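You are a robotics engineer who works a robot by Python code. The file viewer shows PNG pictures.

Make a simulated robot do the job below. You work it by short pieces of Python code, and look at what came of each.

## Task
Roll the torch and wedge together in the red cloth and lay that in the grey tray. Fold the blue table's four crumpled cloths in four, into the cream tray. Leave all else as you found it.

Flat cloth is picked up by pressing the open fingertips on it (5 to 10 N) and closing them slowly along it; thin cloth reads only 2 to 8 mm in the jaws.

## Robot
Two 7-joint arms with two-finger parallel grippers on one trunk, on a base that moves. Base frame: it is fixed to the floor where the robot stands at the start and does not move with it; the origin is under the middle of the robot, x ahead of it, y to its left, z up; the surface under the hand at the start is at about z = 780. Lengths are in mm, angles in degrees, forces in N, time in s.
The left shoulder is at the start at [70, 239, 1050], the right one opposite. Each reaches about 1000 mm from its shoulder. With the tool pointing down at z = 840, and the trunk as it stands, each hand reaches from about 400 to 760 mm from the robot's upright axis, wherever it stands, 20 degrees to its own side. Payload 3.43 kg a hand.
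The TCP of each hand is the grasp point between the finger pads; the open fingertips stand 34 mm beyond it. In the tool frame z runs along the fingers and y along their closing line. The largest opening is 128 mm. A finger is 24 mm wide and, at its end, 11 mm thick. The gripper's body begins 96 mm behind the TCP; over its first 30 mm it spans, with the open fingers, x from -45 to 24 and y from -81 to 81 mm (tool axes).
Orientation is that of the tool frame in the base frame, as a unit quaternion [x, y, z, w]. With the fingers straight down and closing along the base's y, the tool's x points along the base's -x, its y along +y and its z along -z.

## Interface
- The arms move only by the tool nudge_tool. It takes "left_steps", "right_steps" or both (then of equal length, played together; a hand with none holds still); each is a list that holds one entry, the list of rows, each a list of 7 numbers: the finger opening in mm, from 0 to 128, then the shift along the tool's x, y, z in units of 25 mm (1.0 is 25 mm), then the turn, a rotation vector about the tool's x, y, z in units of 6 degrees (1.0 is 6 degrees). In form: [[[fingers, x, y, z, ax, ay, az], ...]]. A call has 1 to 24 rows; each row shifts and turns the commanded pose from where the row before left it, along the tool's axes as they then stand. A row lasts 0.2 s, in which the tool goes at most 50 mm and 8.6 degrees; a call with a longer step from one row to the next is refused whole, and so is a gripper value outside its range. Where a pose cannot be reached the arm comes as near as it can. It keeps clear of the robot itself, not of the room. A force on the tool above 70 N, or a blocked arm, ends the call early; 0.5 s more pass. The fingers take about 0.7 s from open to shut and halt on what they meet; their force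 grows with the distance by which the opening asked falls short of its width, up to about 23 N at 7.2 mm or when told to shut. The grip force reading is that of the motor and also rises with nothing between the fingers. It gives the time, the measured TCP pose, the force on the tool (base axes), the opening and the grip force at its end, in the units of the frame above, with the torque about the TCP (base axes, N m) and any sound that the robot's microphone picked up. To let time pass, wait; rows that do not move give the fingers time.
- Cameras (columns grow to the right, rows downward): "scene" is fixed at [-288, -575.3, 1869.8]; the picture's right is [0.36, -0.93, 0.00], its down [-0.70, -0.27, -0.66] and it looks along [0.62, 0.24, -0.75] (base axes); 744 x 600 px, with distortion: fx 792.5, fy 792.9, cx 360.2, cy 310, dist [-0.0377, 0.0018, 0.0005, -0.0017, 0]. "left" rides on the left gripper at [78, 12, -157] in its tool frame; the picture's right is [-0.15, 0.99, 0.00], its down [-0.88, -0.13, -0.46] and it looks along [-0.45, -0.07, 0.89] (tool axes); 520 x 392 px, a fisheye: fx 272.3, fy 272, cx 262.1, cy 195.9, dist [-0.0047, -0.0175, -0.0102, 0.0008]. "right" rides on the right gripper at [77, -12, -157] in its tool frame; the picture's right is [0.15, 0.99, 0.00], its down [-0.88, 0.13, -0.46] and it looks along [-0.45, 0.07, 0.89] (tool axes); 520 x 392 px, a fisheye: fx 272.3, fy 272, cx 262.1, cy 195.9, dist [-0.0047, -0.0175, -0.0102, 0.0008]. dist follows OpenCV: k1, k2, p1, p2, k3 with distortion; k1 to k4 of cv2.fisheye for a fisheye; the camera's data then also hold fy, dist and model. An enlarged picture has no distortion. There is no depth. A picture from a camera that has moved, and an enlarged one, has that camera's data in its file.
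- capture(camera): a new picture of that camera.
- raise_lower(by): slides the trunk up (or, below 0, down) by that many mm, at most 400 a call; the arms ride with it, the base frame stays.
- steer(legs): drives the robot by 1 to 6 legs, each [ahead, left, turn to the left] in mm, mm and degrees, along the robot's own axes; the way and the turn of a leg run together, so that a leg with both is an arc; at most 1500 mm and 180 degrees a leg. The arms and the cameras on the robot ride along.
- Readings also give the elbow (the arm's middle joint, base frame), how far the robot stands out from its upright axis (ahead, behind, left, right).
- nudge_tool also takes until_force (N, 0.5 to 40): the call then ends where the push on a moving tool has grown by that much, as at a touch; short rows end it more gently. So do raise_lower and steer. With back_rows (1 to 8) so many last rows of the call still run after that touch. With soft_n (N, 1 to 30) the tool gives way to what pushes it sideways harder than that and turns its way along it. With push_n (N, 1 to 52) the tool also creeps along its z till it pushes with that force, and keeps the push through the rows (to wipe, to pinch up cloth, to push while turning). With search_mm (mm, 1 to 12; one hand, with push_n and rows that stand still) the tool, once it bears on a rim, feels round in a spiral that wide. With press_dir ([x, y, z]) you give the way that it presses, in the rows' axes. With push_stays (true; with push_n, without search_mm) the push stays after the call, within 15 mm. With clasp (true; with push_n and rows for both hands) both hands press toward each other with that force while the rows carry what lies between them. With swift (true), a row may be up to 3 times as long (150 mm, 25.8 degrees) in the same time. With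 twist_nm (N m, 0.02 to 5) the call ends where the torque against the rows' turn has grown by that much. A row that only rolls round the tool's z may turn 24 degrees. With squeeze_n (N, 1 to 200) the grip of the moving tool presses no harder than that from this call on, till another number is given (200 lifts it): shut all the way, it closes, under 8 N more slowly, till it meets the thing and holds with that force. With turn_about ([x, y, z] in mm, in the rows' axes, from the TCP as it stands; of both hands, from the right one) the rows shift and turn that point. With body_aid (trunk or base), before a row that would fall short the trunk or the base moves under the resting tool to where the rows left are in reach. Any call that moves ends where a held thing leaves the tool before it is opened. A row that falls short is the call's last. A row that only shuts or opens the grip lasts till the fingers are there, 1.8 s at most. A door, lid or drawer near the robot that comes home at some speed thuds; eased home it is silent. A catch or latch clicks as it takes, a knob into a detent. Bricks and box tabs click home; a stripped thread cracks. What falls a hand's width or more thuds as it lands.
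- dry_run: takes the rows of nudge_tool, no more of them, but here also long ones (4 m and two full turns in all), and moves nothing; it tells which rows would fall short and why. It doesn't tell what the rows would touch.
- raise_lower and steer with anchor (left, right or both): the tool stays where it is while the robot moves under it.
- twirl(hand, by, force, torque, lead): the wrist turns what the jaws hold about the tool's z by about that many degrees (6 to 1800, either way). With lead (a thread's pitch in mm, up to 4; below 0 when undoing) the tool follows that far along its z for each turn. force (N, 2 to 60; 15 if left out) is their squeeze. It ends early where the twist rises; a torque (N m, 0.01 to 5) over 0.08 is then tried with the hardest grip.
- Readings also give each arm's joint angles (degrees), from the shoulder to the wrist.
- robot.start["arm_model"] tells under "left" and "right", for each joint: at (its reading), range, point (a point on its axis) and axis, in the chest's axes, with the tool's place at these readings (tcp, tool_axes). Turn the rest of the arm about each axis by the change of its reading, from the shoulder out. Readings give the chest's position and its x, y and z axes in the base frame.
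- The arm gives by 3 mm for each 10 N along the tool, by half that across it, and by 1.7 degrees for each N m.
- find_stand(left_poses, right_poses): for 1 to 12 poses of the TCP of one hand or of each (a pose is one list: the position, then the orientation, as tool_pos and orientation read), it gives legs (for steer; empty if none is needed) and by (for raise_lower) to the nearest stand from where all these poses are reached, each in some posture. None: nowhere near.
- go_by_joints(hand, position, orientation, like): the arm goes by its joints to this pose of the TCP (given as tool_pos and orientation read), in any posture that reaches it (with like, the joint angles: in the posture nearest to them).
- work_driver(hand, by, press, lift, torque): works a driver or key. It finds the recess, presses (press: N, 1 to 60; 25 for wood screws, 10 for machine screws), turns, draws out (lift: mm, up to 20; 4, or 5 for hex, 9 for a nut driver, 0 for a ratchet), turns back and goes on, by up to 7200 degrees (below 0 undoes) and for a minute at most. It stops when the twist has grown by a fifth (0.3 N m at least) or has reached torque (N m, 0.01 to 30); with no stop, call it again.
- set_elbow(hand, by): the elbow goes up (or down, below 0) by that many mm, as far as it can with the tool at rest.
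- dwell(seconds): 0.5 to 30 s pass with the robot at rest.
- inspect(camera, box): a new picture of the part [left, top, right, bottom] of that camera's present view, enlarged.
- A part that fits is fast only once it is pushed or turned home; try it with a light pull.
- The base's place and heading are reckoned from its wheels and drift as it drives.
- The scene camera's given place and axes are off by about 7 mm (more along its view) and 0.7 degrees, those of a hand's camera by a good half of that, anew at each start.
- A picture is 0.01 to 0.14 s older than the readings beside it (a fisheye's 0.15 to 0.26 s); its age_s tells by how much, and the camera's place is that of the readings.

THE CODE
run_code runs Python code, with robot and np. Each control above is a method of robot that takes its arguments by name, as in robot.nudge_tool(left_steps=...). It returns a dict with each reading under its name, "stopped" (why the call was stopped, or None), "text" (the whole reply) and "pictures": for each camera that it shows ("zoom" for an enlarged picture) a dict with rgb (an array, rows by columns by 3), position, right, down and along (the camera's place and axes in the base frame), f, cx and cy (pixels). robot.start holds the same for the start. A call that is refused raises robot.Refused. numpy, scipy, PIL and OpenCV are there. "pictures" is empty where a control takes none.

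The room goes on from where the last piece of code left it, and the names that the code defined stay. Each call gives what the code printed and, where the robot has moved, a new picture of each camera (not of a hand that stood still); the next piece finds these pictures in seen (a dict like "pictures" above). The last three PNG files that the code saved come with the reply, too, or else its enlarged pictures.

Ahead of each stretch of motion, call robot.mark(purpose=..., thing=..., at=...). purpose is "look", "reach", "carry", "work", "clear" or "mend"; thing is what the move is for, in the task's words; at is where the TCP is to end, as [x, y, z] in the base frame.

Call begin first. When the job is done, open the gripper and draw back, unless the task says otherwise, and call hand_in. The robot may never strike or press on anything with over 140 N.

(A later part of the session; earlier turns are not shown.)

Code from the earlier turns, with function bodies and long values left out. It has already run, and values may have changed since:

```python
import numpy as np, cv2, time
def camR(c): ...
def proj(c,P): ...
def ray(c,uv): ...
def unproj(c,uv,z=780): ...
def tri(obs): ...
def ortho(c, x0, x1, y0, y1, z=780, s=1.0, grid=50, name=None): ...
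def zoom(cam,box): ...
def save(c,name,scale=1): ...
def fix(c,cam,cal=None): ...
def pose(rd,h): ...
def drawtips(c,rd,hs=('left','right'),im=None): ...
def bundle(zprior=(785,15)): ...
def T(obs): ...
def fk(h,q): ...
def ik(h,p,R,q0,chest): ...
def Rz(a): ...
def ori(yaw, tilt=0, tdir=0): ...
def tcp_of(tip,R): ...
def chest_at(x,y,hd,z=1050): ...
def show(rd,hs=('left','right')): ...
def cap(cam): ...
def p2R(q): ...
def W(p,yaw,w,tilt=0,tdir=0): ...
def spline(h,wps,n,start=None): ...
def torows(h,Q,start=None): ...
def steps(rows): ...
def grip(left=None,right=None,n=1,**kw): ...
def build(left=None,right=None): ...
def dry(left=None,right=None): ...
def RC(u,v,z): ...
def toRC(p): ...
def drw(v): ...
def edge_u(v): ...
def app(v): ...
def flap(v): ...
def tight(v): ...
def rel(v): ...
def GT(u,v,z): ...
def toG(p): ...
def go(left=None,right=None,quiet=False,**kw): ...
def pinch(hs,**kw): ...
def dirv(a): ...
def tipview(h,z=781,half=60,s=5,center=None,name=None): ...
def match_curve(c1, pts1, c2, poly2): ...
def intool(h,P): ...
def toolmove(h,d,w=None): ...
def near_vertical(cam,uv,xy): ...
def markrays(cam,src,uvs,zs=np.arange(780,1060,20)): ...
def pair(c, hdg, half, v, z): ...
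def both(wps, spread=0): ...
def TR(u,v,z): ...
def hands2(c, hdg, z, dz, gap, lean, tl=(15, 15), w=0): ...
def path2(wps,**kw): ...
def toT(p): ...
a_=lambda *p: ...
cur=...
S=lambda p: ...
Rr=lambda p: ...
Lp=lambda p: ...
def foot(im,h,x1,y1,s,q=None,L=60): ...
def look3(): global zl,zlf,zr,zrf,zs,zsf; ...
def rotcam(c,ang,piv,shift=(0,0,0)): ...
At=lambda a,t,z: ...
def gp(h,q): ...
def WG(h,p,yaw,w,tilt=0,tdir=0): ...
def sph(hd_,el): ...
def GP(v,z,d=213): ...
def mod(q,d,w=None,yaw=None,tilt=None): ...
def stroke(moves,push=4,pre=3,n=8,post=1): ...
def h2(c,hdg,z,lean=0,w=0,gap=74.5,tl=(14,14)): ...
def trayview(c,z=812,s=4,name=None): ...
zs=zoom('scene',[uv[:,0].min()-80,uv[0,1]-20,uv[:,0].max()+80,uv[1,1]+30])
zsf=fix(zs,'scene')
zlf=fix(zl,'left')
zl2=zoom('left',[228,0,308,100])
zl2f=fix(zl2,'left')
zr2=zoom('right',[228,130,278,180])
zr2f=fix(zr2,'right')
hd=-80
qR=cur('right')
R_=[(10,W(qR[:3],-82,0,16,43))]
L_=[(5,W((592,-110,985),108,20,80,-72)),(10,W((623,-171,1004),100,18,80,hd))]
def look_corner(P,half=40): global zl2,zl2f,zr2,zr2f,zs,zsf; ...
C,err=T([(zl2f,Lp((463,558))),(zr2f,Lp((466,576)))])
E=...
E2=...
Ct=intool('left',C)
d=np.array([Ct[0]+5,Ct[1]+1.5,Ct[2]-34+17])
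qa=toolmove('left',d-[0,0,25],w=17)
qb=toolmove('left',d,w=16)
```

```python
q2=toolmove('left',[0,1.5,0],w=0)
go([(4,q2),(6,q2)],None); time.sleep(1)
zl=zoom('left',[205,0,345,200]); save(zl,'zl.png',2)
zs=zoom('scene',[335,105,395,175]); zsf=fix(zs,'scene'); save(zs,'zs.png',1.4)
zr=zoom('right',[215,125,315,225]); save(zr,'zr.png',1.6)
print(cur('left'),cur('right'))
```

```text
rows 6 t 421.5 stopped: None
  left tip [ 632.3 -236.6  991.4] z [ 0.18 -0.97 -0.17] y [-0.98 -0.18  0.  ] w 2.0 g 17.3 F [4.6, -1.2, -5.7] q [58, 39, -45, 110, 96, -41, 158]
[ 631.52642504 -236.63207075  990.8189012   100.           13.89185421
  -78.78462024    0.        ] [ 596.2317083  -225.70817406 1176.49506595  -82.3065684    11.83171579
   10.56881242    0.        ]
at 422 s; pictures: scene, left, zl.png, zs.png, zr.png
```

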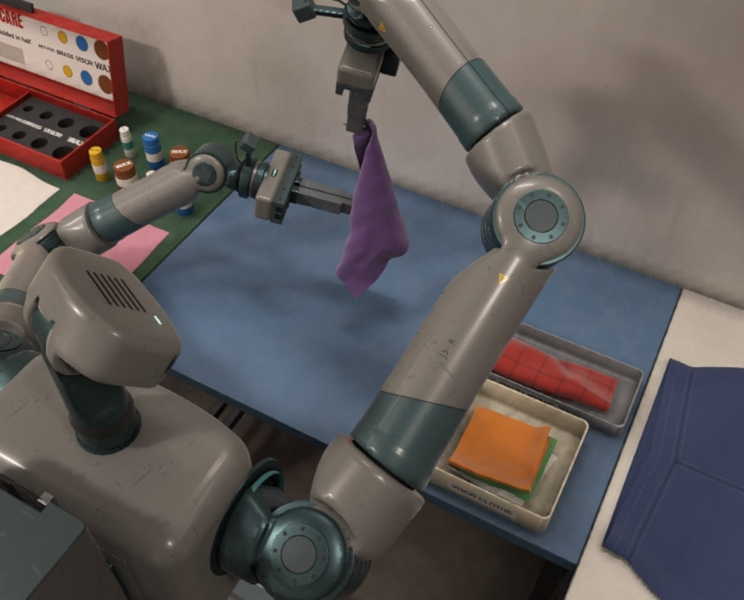

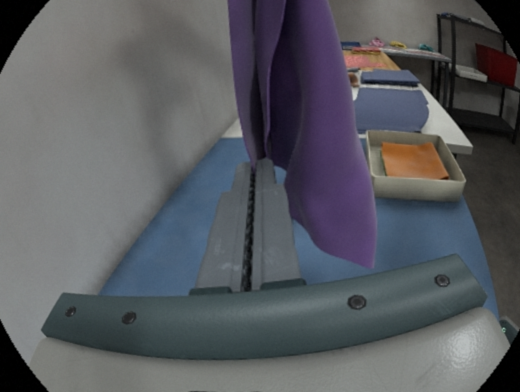

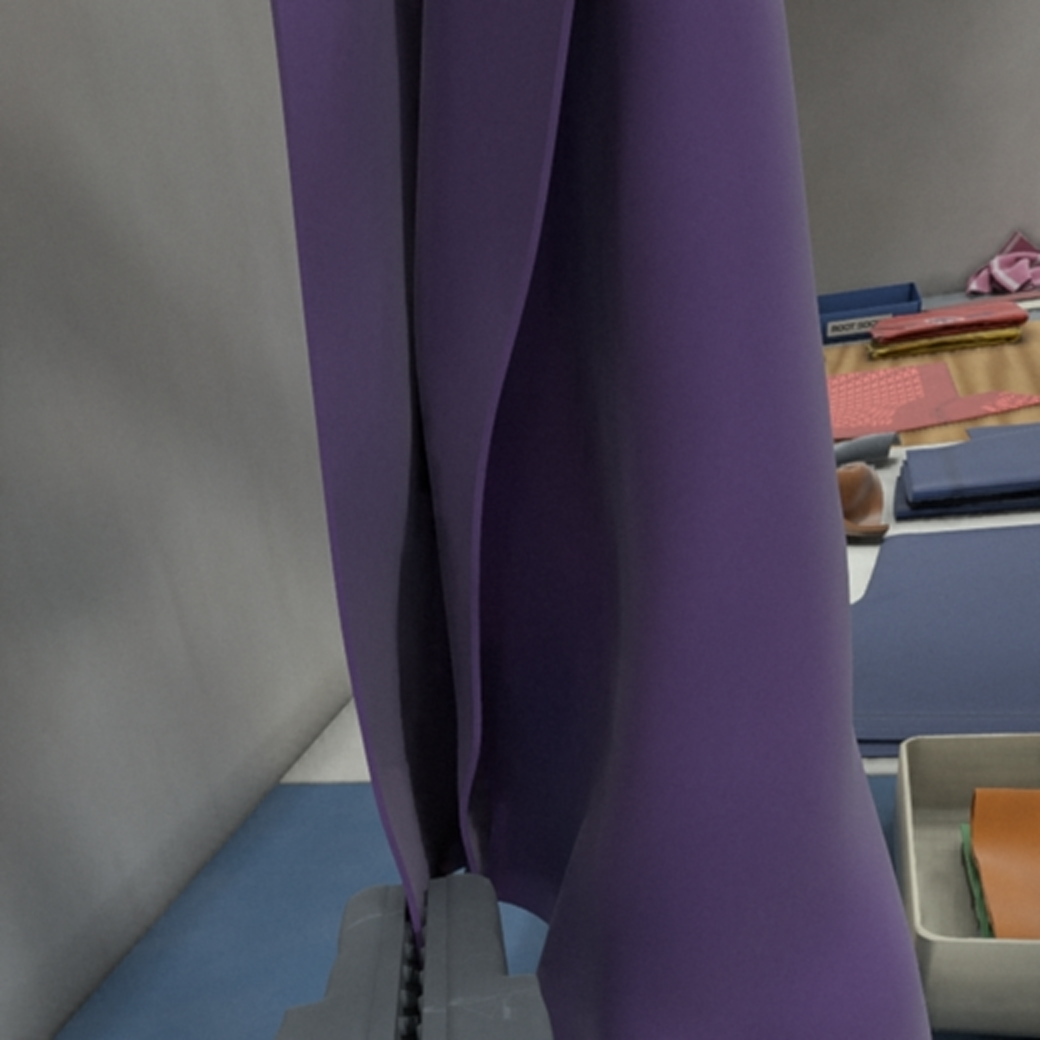

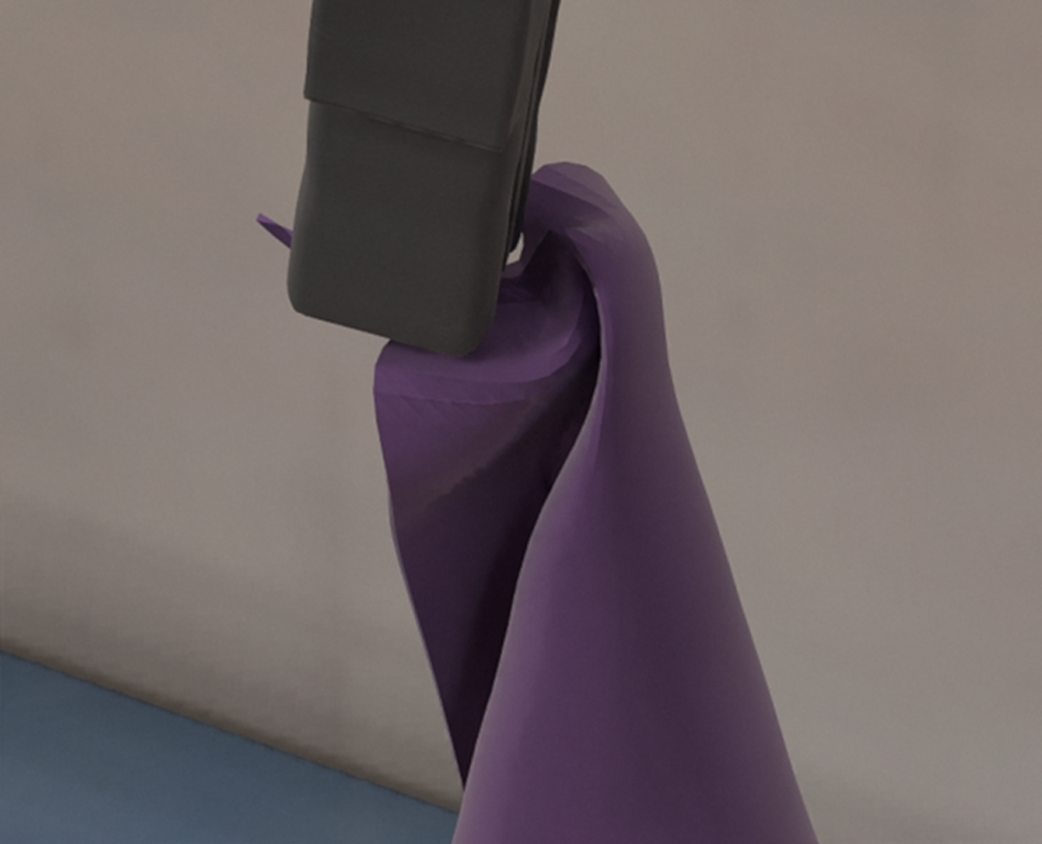

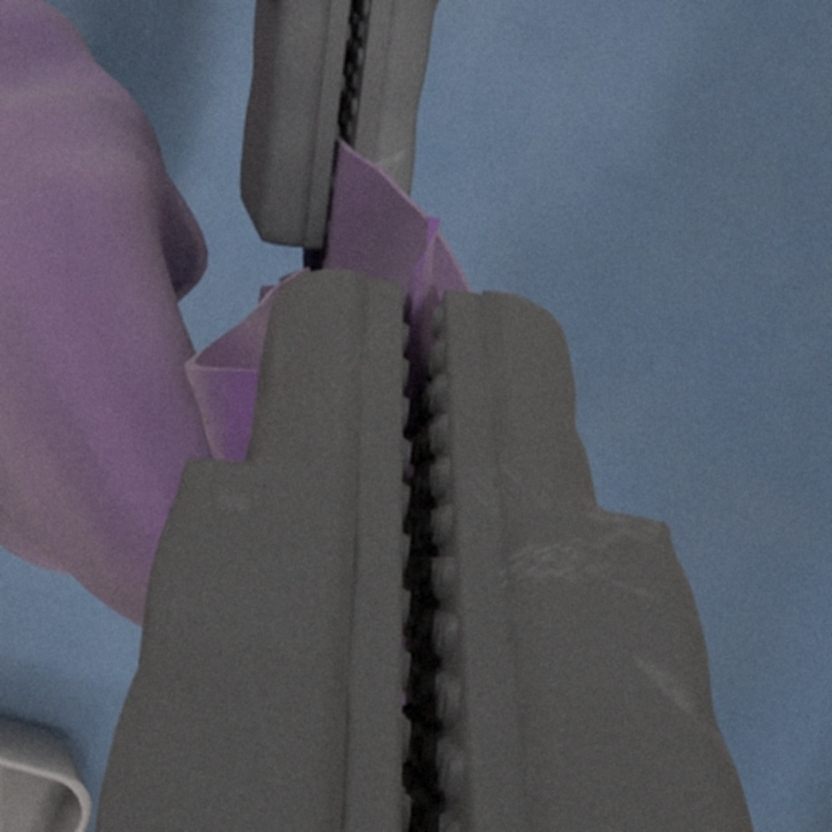

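```python
GO={'left':np.array([12,0,-19.]),'right':np.array([-12,0,0.])}
print(gp('left',cur('left')),gp('right',cur('right')),np.linalg.norm(gp('left',cur('left'))-gp('right',cur('right'))))
L_=[];R_=[]
for t,M,hh,el,d,lo,ro in [(6,(597,-200,1092),15,-52,178,(72,58,-72),(-75,14,43)),(12,(565,-160,1078),0,-20,184,(32,30,-60),(-65,10,43)),(19,(532,-125,1058),-7,6,190,(-7,8,-30),(-55,7,40))]:
    u=sph(hh,el); L_.append((t,WG('left',np.array(M)+u*d/2,lo[0],0,lo[1],lo[2]))); R_.append((t,WG('right',np.array(M)-u*d/2,ro[0],0,ro[1],ro[2])))
Q,rows=build(L_,R_); print([round(np.linalg.norm(gp('left',a)-gp('right',b))) for a,b in zip(Q['left'],Q['right'])])
print(L_[-1][1].round(),R_[-1][1].round())
dry(L_,R_)
robot.mark(purpose='work',thing='purple cloth (spread it)',at=[636,-136,1084])
go(L_,R_)
show(robot.dwell(seconds=1.0),[]); time.sleep(2)
zs=zoom('scene',[200,140,380,350]); zsf=fix(zs,'scene'); save(zs,'zs.png',1.5)
l=cap('left'); save(l,'l.png',2); r=cap('right'); save(r,'r.png',2)
```

```text
[ 628.63907795 -220.25711171 1005.93590961] [ 598.02919361 -237.42953098 1174.65690422] 172.3329075532374
[171, 171, 171, 173, 175, 177, 178, 178, 178, 178, 179, 181, 183, 185, 186, 187, 187, 187, 188, 189, 190]
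[ 640. -139. 1051.   -7.    7.   -4.    0.] [ 431. -104. 1048.  -55.    5.    4.    0.]
21 rows every row is in reach
rows 21 t 426.3 stopped: None
  left tip [ 640.6 -139.1 1051. ] z [ 0.12 -0.07 -0.99] y [ 0.12  0.99 -0.06] w 2.0 g 17.1 F [1.0, -0.6, -1.2] q [111, 24, -81, 84, 102, -102, 64]
  right tip [ 430.8 -104.1 1049.3] z [ 0.09  0.08 -0.99] y [0.81 0.57 0.12] w 2.4 g 23.5 F [-0.5, 0.4, 0.1] q [117, 6, -77, 102, -66, 94, -31]
t 427.3 stopped: None
at 428 s; pictures: scene, right, left, zs.png, l.png, r.png
```

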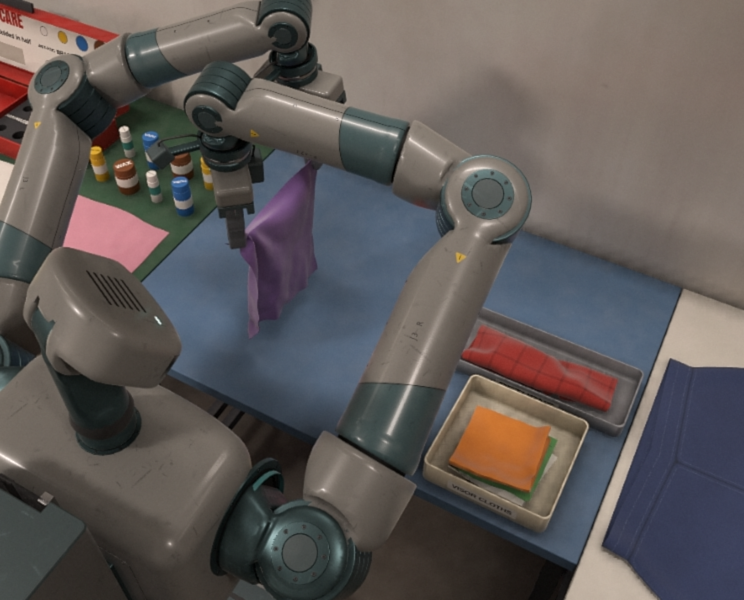

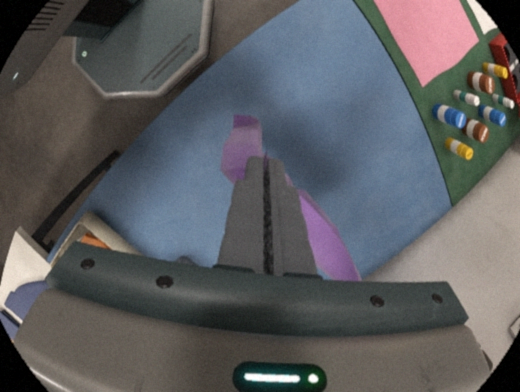

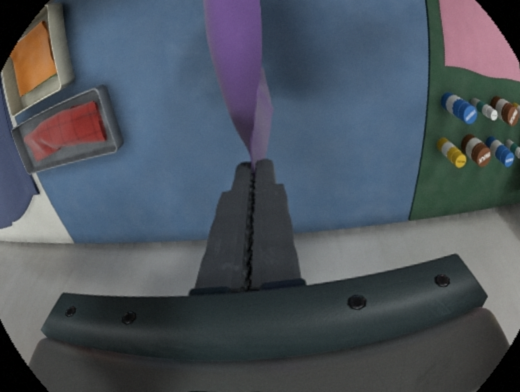

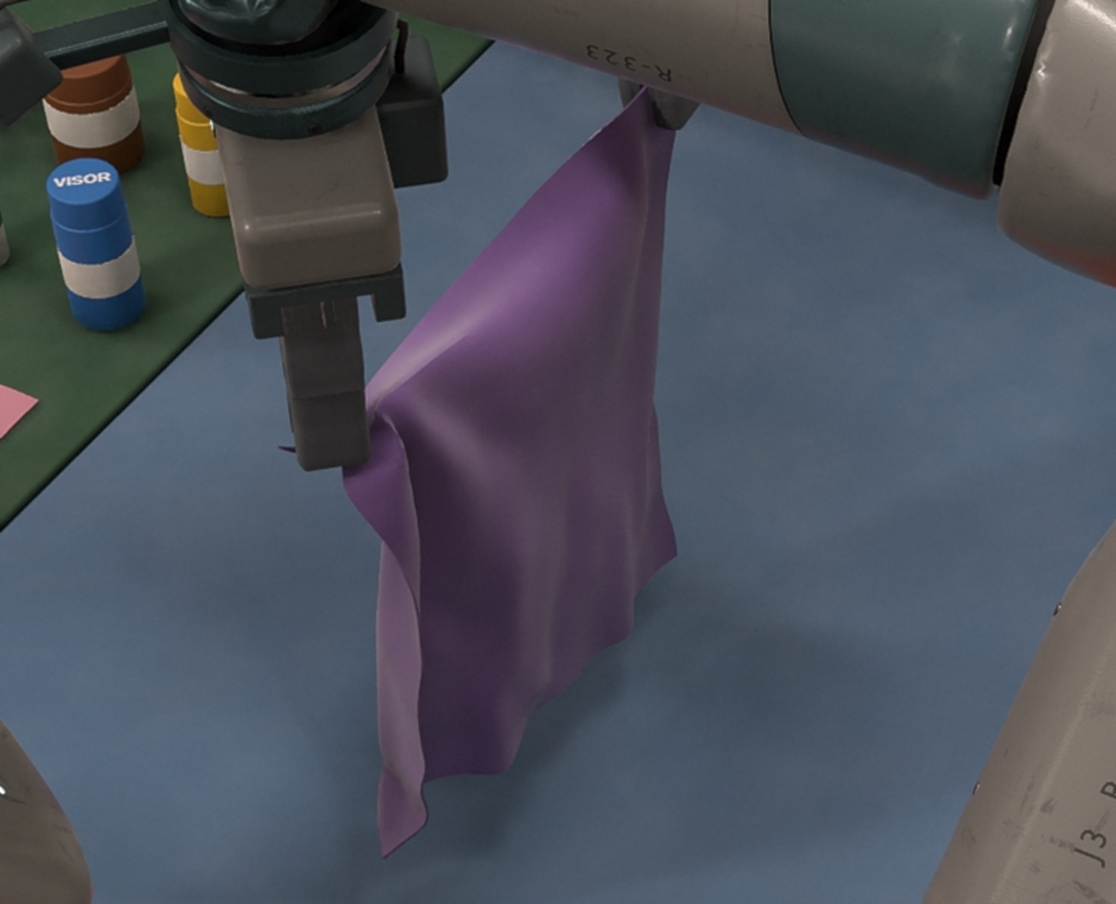

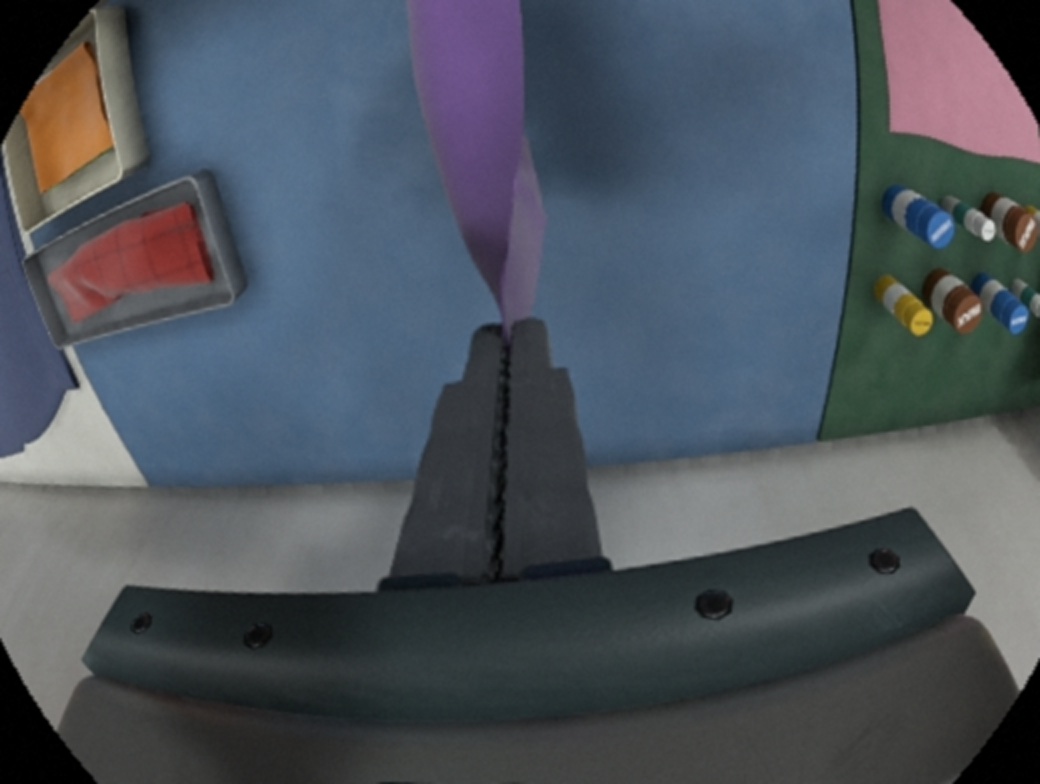

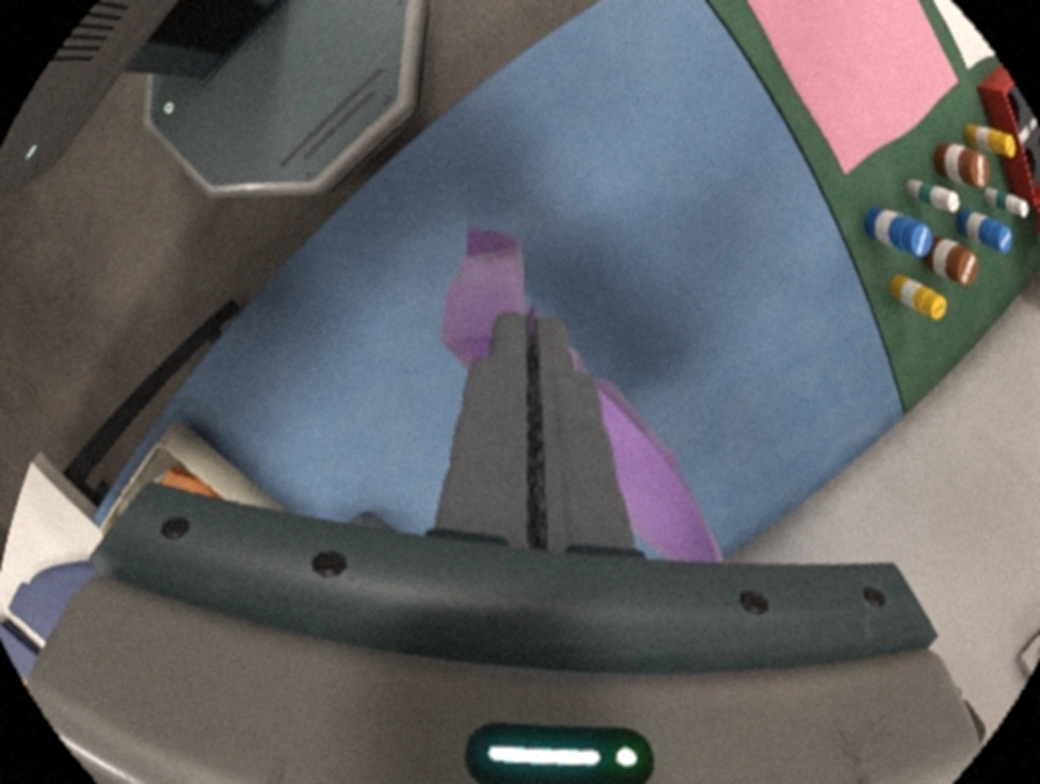

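```python
zs=zoom('scene',[222,222,282,292]); zsf=fix(zs,'scene'); save(zs,'zs.png',1.5)
zs2=zoom('scene',[230,270,300,345]); zs2f=fix(zs2,'scene'); save(zs2,'zs2.png',1.5)
zr=zoom('right',[205,100,295,200]); zrf=fix(zr,'right'); save(zr,'zr.png',1.8)
```

```text
at 428 s; pictures: zs.png, zs2.png, zr.png
```

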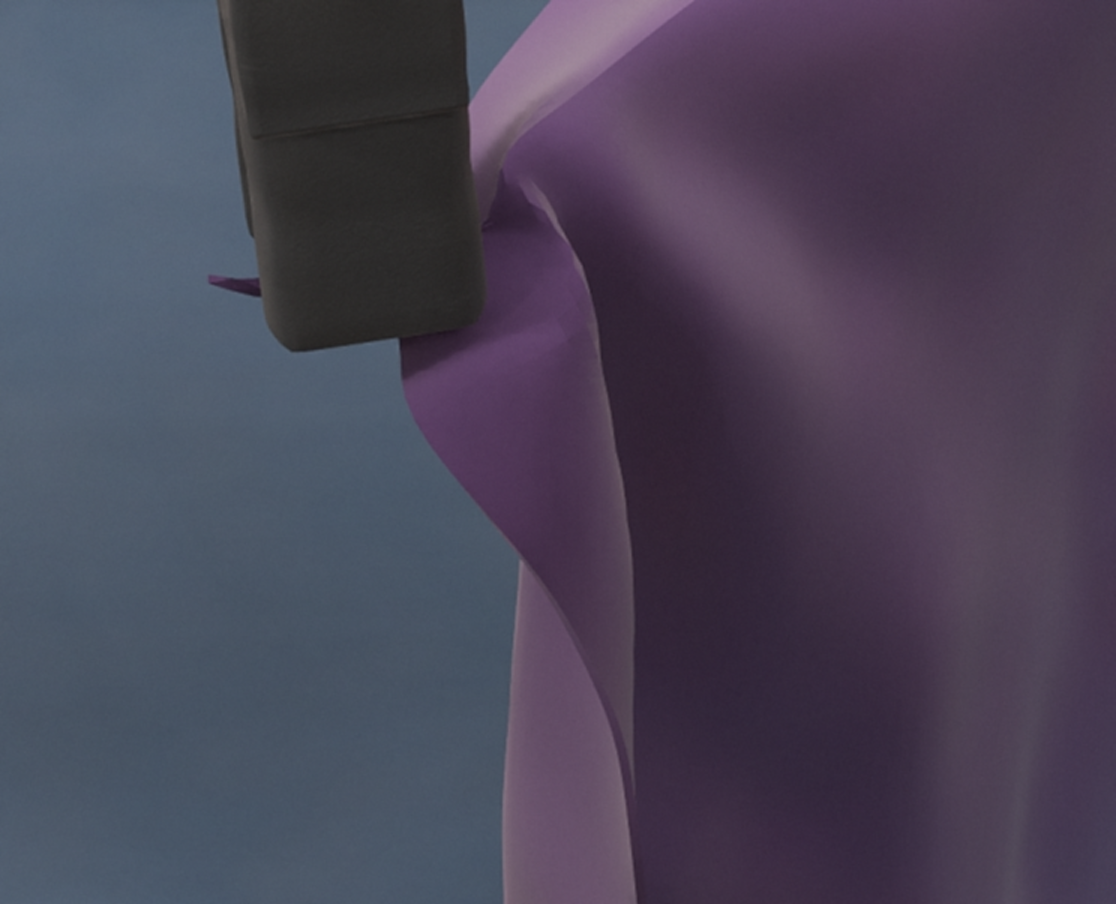

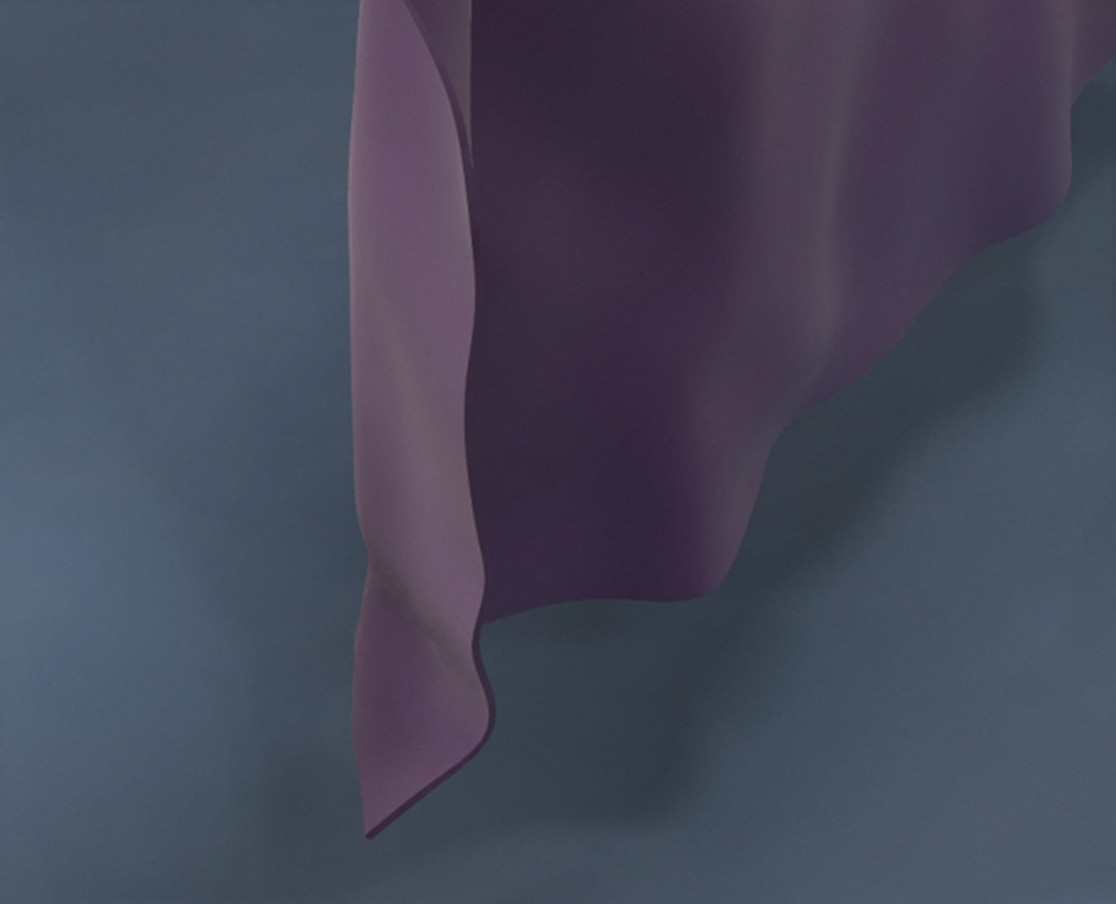

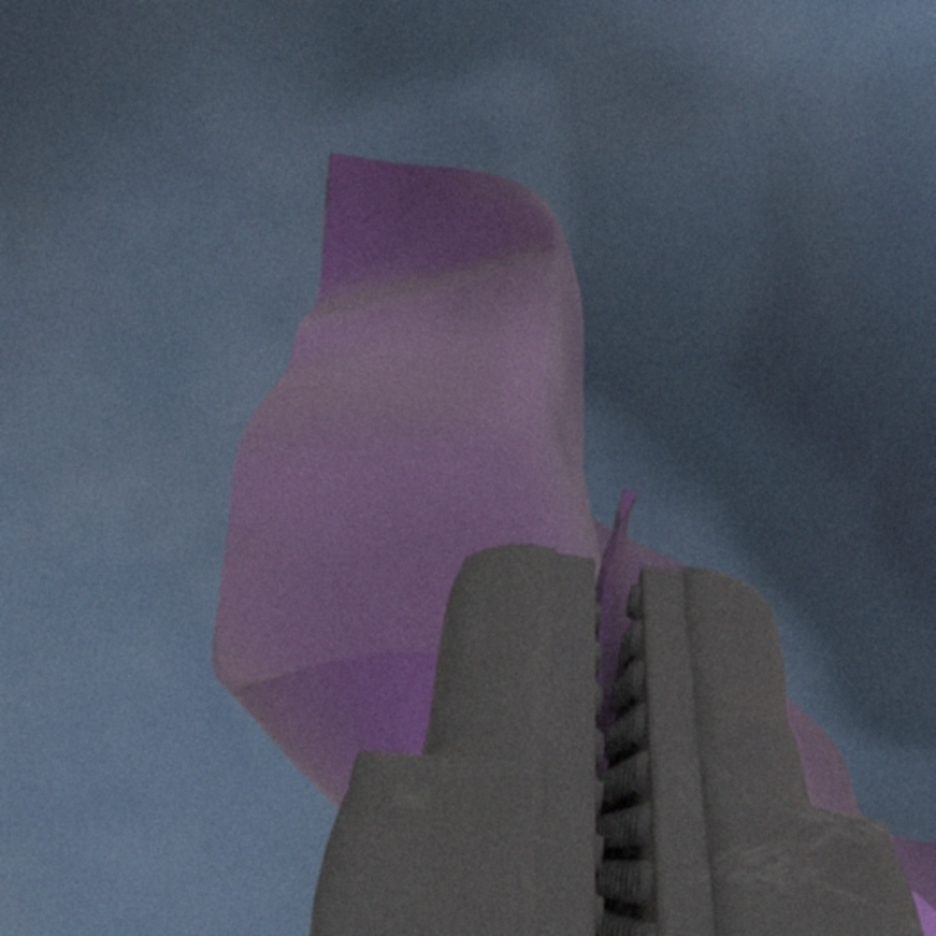

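```python
robot.mark(purpose='work',thing='purple cloth (spread it)',at=[425,-108,1080])
M=np.array((530,-125,1058)); u=sph(-7,6); d=197
L_=[(11,WG('left',M+u*d/2,-7,0,8,-30))]; R_=[(11,WG('right',M-u*d/2,-125,0,16,50))]
dry(L_,R_); go(L_,R_)
show(robot.dwell(seconds=1.0),[]); time.sleep(2)
zs=zoom('scene',[200,140,380,350]); zsf=fix(zs,'scene'); save(zs,'zs.png',1.5)
zs2=zoom('scene',[212,222,282,302]); save(zs2,'zs2.png',1.3)
zr=zoom('right',[200,70,440,230]); zrf=fix(zr,'right'); save(zr,'zr.png',2)
```

```text
11 rows every row is in reach
rows 11 t 430.2 stopped: None
  left tip [ 640.5 -139.1 1051. ] z [ 0.12 -0.07 -0.99] y [ 0.13  0.99 -0.05] w 2.0 g 17.6 F [0.0, -1.0, -0.3] q [111, 24, -81, 84, 103, -103, 63]
  right tip [ 439.4 -103.8 1051. ] z [ 0.18  0.21 -0.96] y [ 0.82 -0.57  0.03] w 2.4 g 22.2 F [0.7, 0.2, 0.4] q [124, 11, -85, 108, -66, 78, 38]
t 431.2 stopped: None
at 431 s; pictures: scene, right, zs.png, zs2.png, zr.png
```

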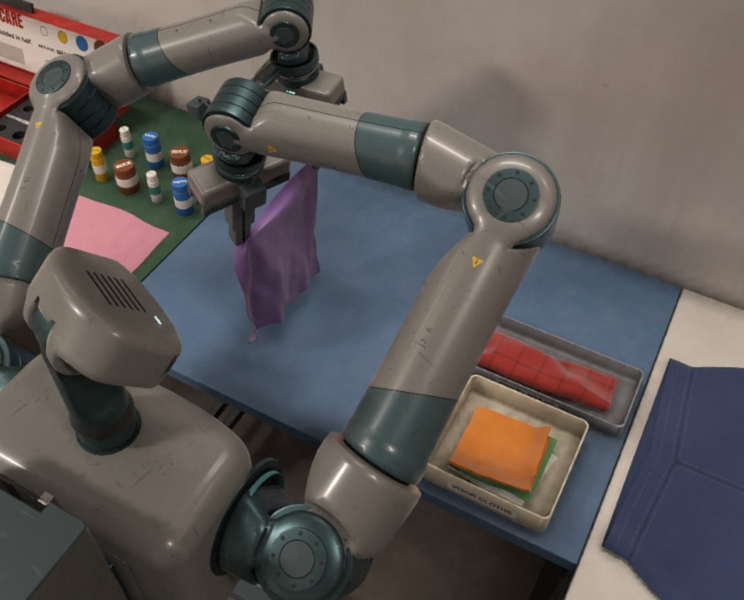

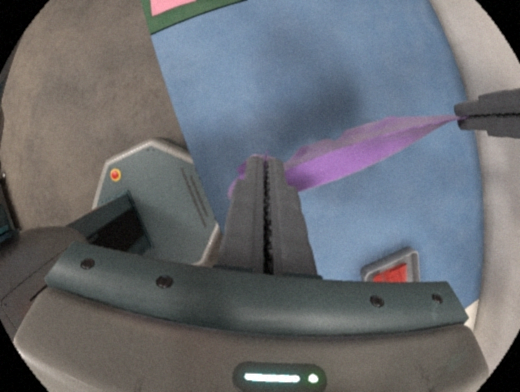

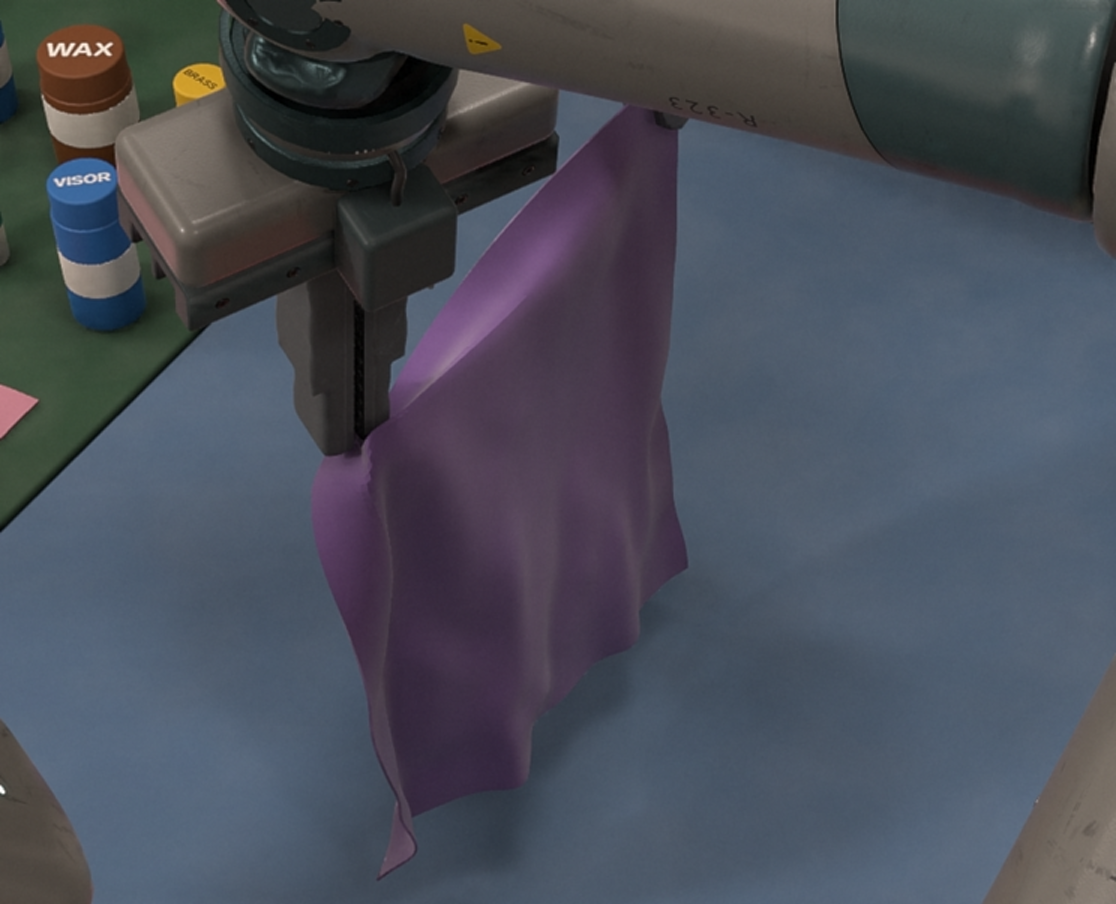

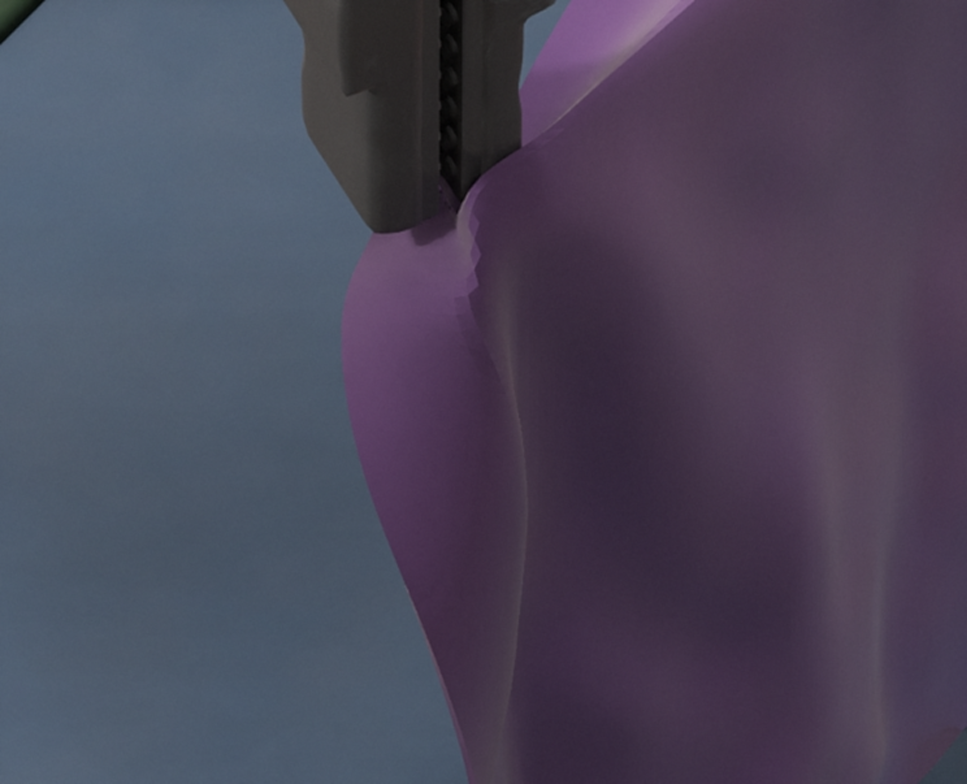

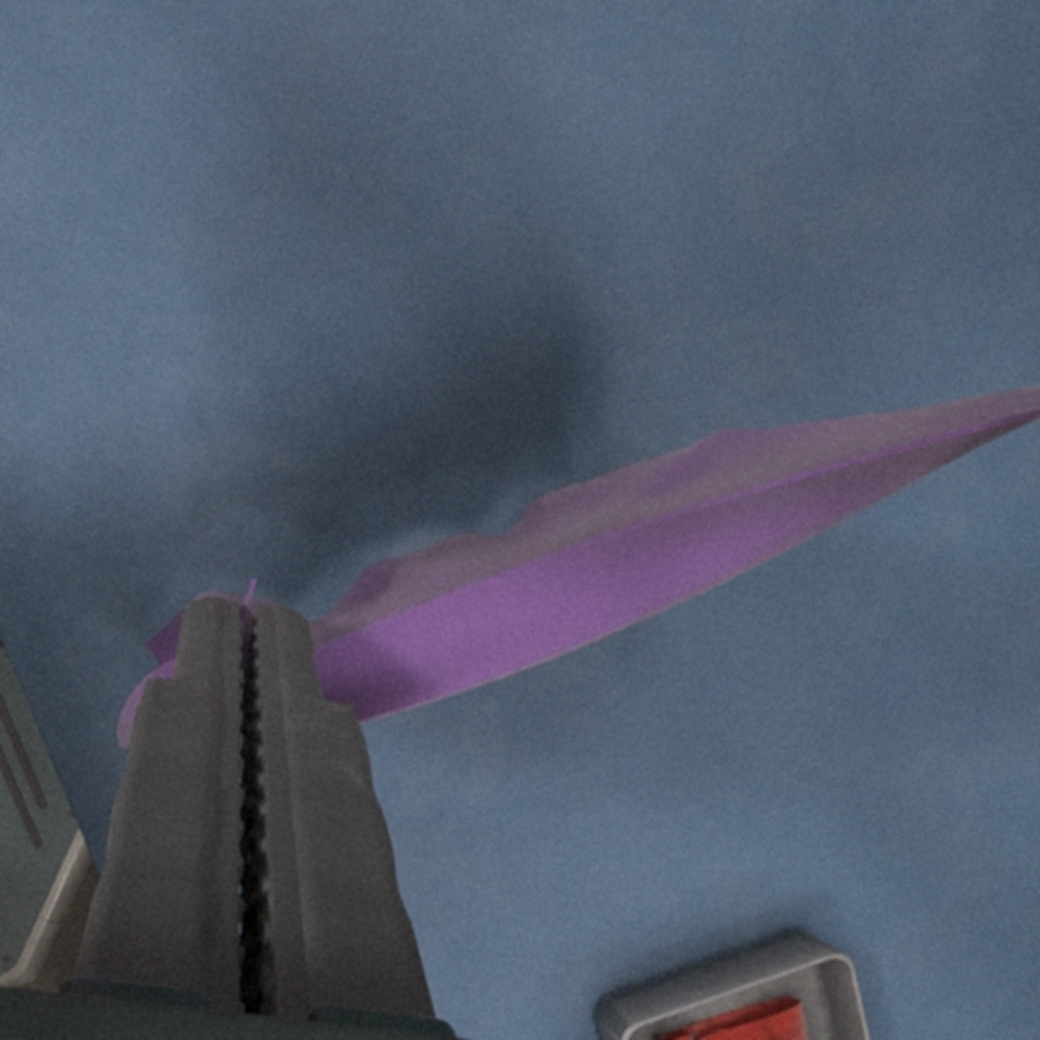

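```python
S5=lambda p:np.array(p)/1.5
print('near',T([(zsf,S5((378,880))),(zrf,Rr((148,647)))]))
print('far',T([(zsf,S5((688,566))),(zrf,Rr((722,432)))]),near_vertical(zsf,S5((688,566)),(645,-140)))
print(match_curve(zsf,[S5(p) for p in [(415,815),(470,795),(525,783),(540,712),(590,665),(636,642),(645,605)]],zrf,[Rr(p) for p in [(148,647),(195,597),(270,602),(320,622),(345,595),(378,562),(470,533),(505,532),(540,497),(620,470),(720,433)]]))
```

```text
near (array([ 405.9, -111.1,  840.9]), [0.7, 0.7])
far (array([ 671.4, -140.4,  793.9]), [23.1, 23.1]) [ 643.2 -136.2  794.4]
[[ 443.  -107.4  836.5    0. ]
 [ 463.9 -120.8  831.5    0.1]
 [ 478.6 -137.8  830.     0. ]
 [ 516.3 -126.8  828.4    0.1]
 [ 550.3 -133.2  824.4    0. ]
 [ 575.7 -142.4  816.5    0. ]
 [ 598.7 -136.4  813.9    0.1]]
at 431 s; pictures: none, as the robot has not moved
```

```python
c=np.array([532,-122,0.]); H=-7
L_=[];R_=[]
for t,v,z,dv,dz,ly,ry in [(4,-8,1018,0,25,(-7,8,-30),(-125,16,50)),(8,-55,975,4,23,(-7,9,-10),(-123,14,50)),(13,-125,925,10,18,(-7,10,0),(-115,11,50)),(19,-205,888,16,12,(-7,11,0),(-100,8,50))]:
    gl=c+100*dirv(H)+v*dirv(H+90)+[0,0,z+19]; h_=np.sqrt(200**2-dv**2-(19+dz)**2)
    gr=gl-h_*dirv(H)+dv*dirv(H+90)-[0,0,19+dz]
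    L_.append((t,WG('left',gl,ly[0],0,ly[1],ly[2]))); R_.append((t,WG('right',gr,ry[0],0,ry[1],ry[2])))
Q,rows=build(L_,R_); print([round(np.linalg.norm(gp('left',a)-gp('right',b))) for a,b in zip(Q['left'],Q['right'])])
dry(L_,R_)
robot.mark(purpose='work',thing='purple cloth (lay its lower half down)',at=(L_[-1][1][:3]+[-6,0,33]).round().tolist())
go(L_,R_); time.sleep(1.5)
s=fix(cap('scene'),'scene'); l=fix(cap('left'),'left'); r=fix(cap('right'),'right')
save(np.hstack([ortho(l,360,720,-400,-60,s=2),ortho(r,360,720,-400,-60,s=2)]),'o.png')
zs=zoom('scene',[240,260,430,420]); zsf=fix(zs,'scene'); save(zs,'zs.png',1.4)
zr=zoom('right',[210,20,470,260]); zrf=fix(zr,'right'); save(zr,'zr.png',2)
```

```text
[197, 198, 199, 200, 200, 200, 200, 200, 200, 200, 200, 200, 200, 200, 200, 200, 200, 200, 200]
19 rows every row is in reach
rows 19 t 435.6 stopped: None
  left tip [ 621.9 -340.4  890.1] z [ 0.19  0.   -0.98] y [0.12 0.99 0.03] w 2.0 g 17.7 F [-1.9, 0.3, 0.0] q [100, 0, -89, 77, 89, -93, 76]
  right tip [ 413.9 -286.5  877. ] z [ 0.09  0.11 -0.99] y [ 0.98 -0.19  0.07] w 2.4 g 23.5 F [2.8, 0.1, 0.5] q [110, 32, -96, 132, -79, 76, 11]
at 436 s; pictures: scene, right, left, o.png, zs.png, zr.png
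```

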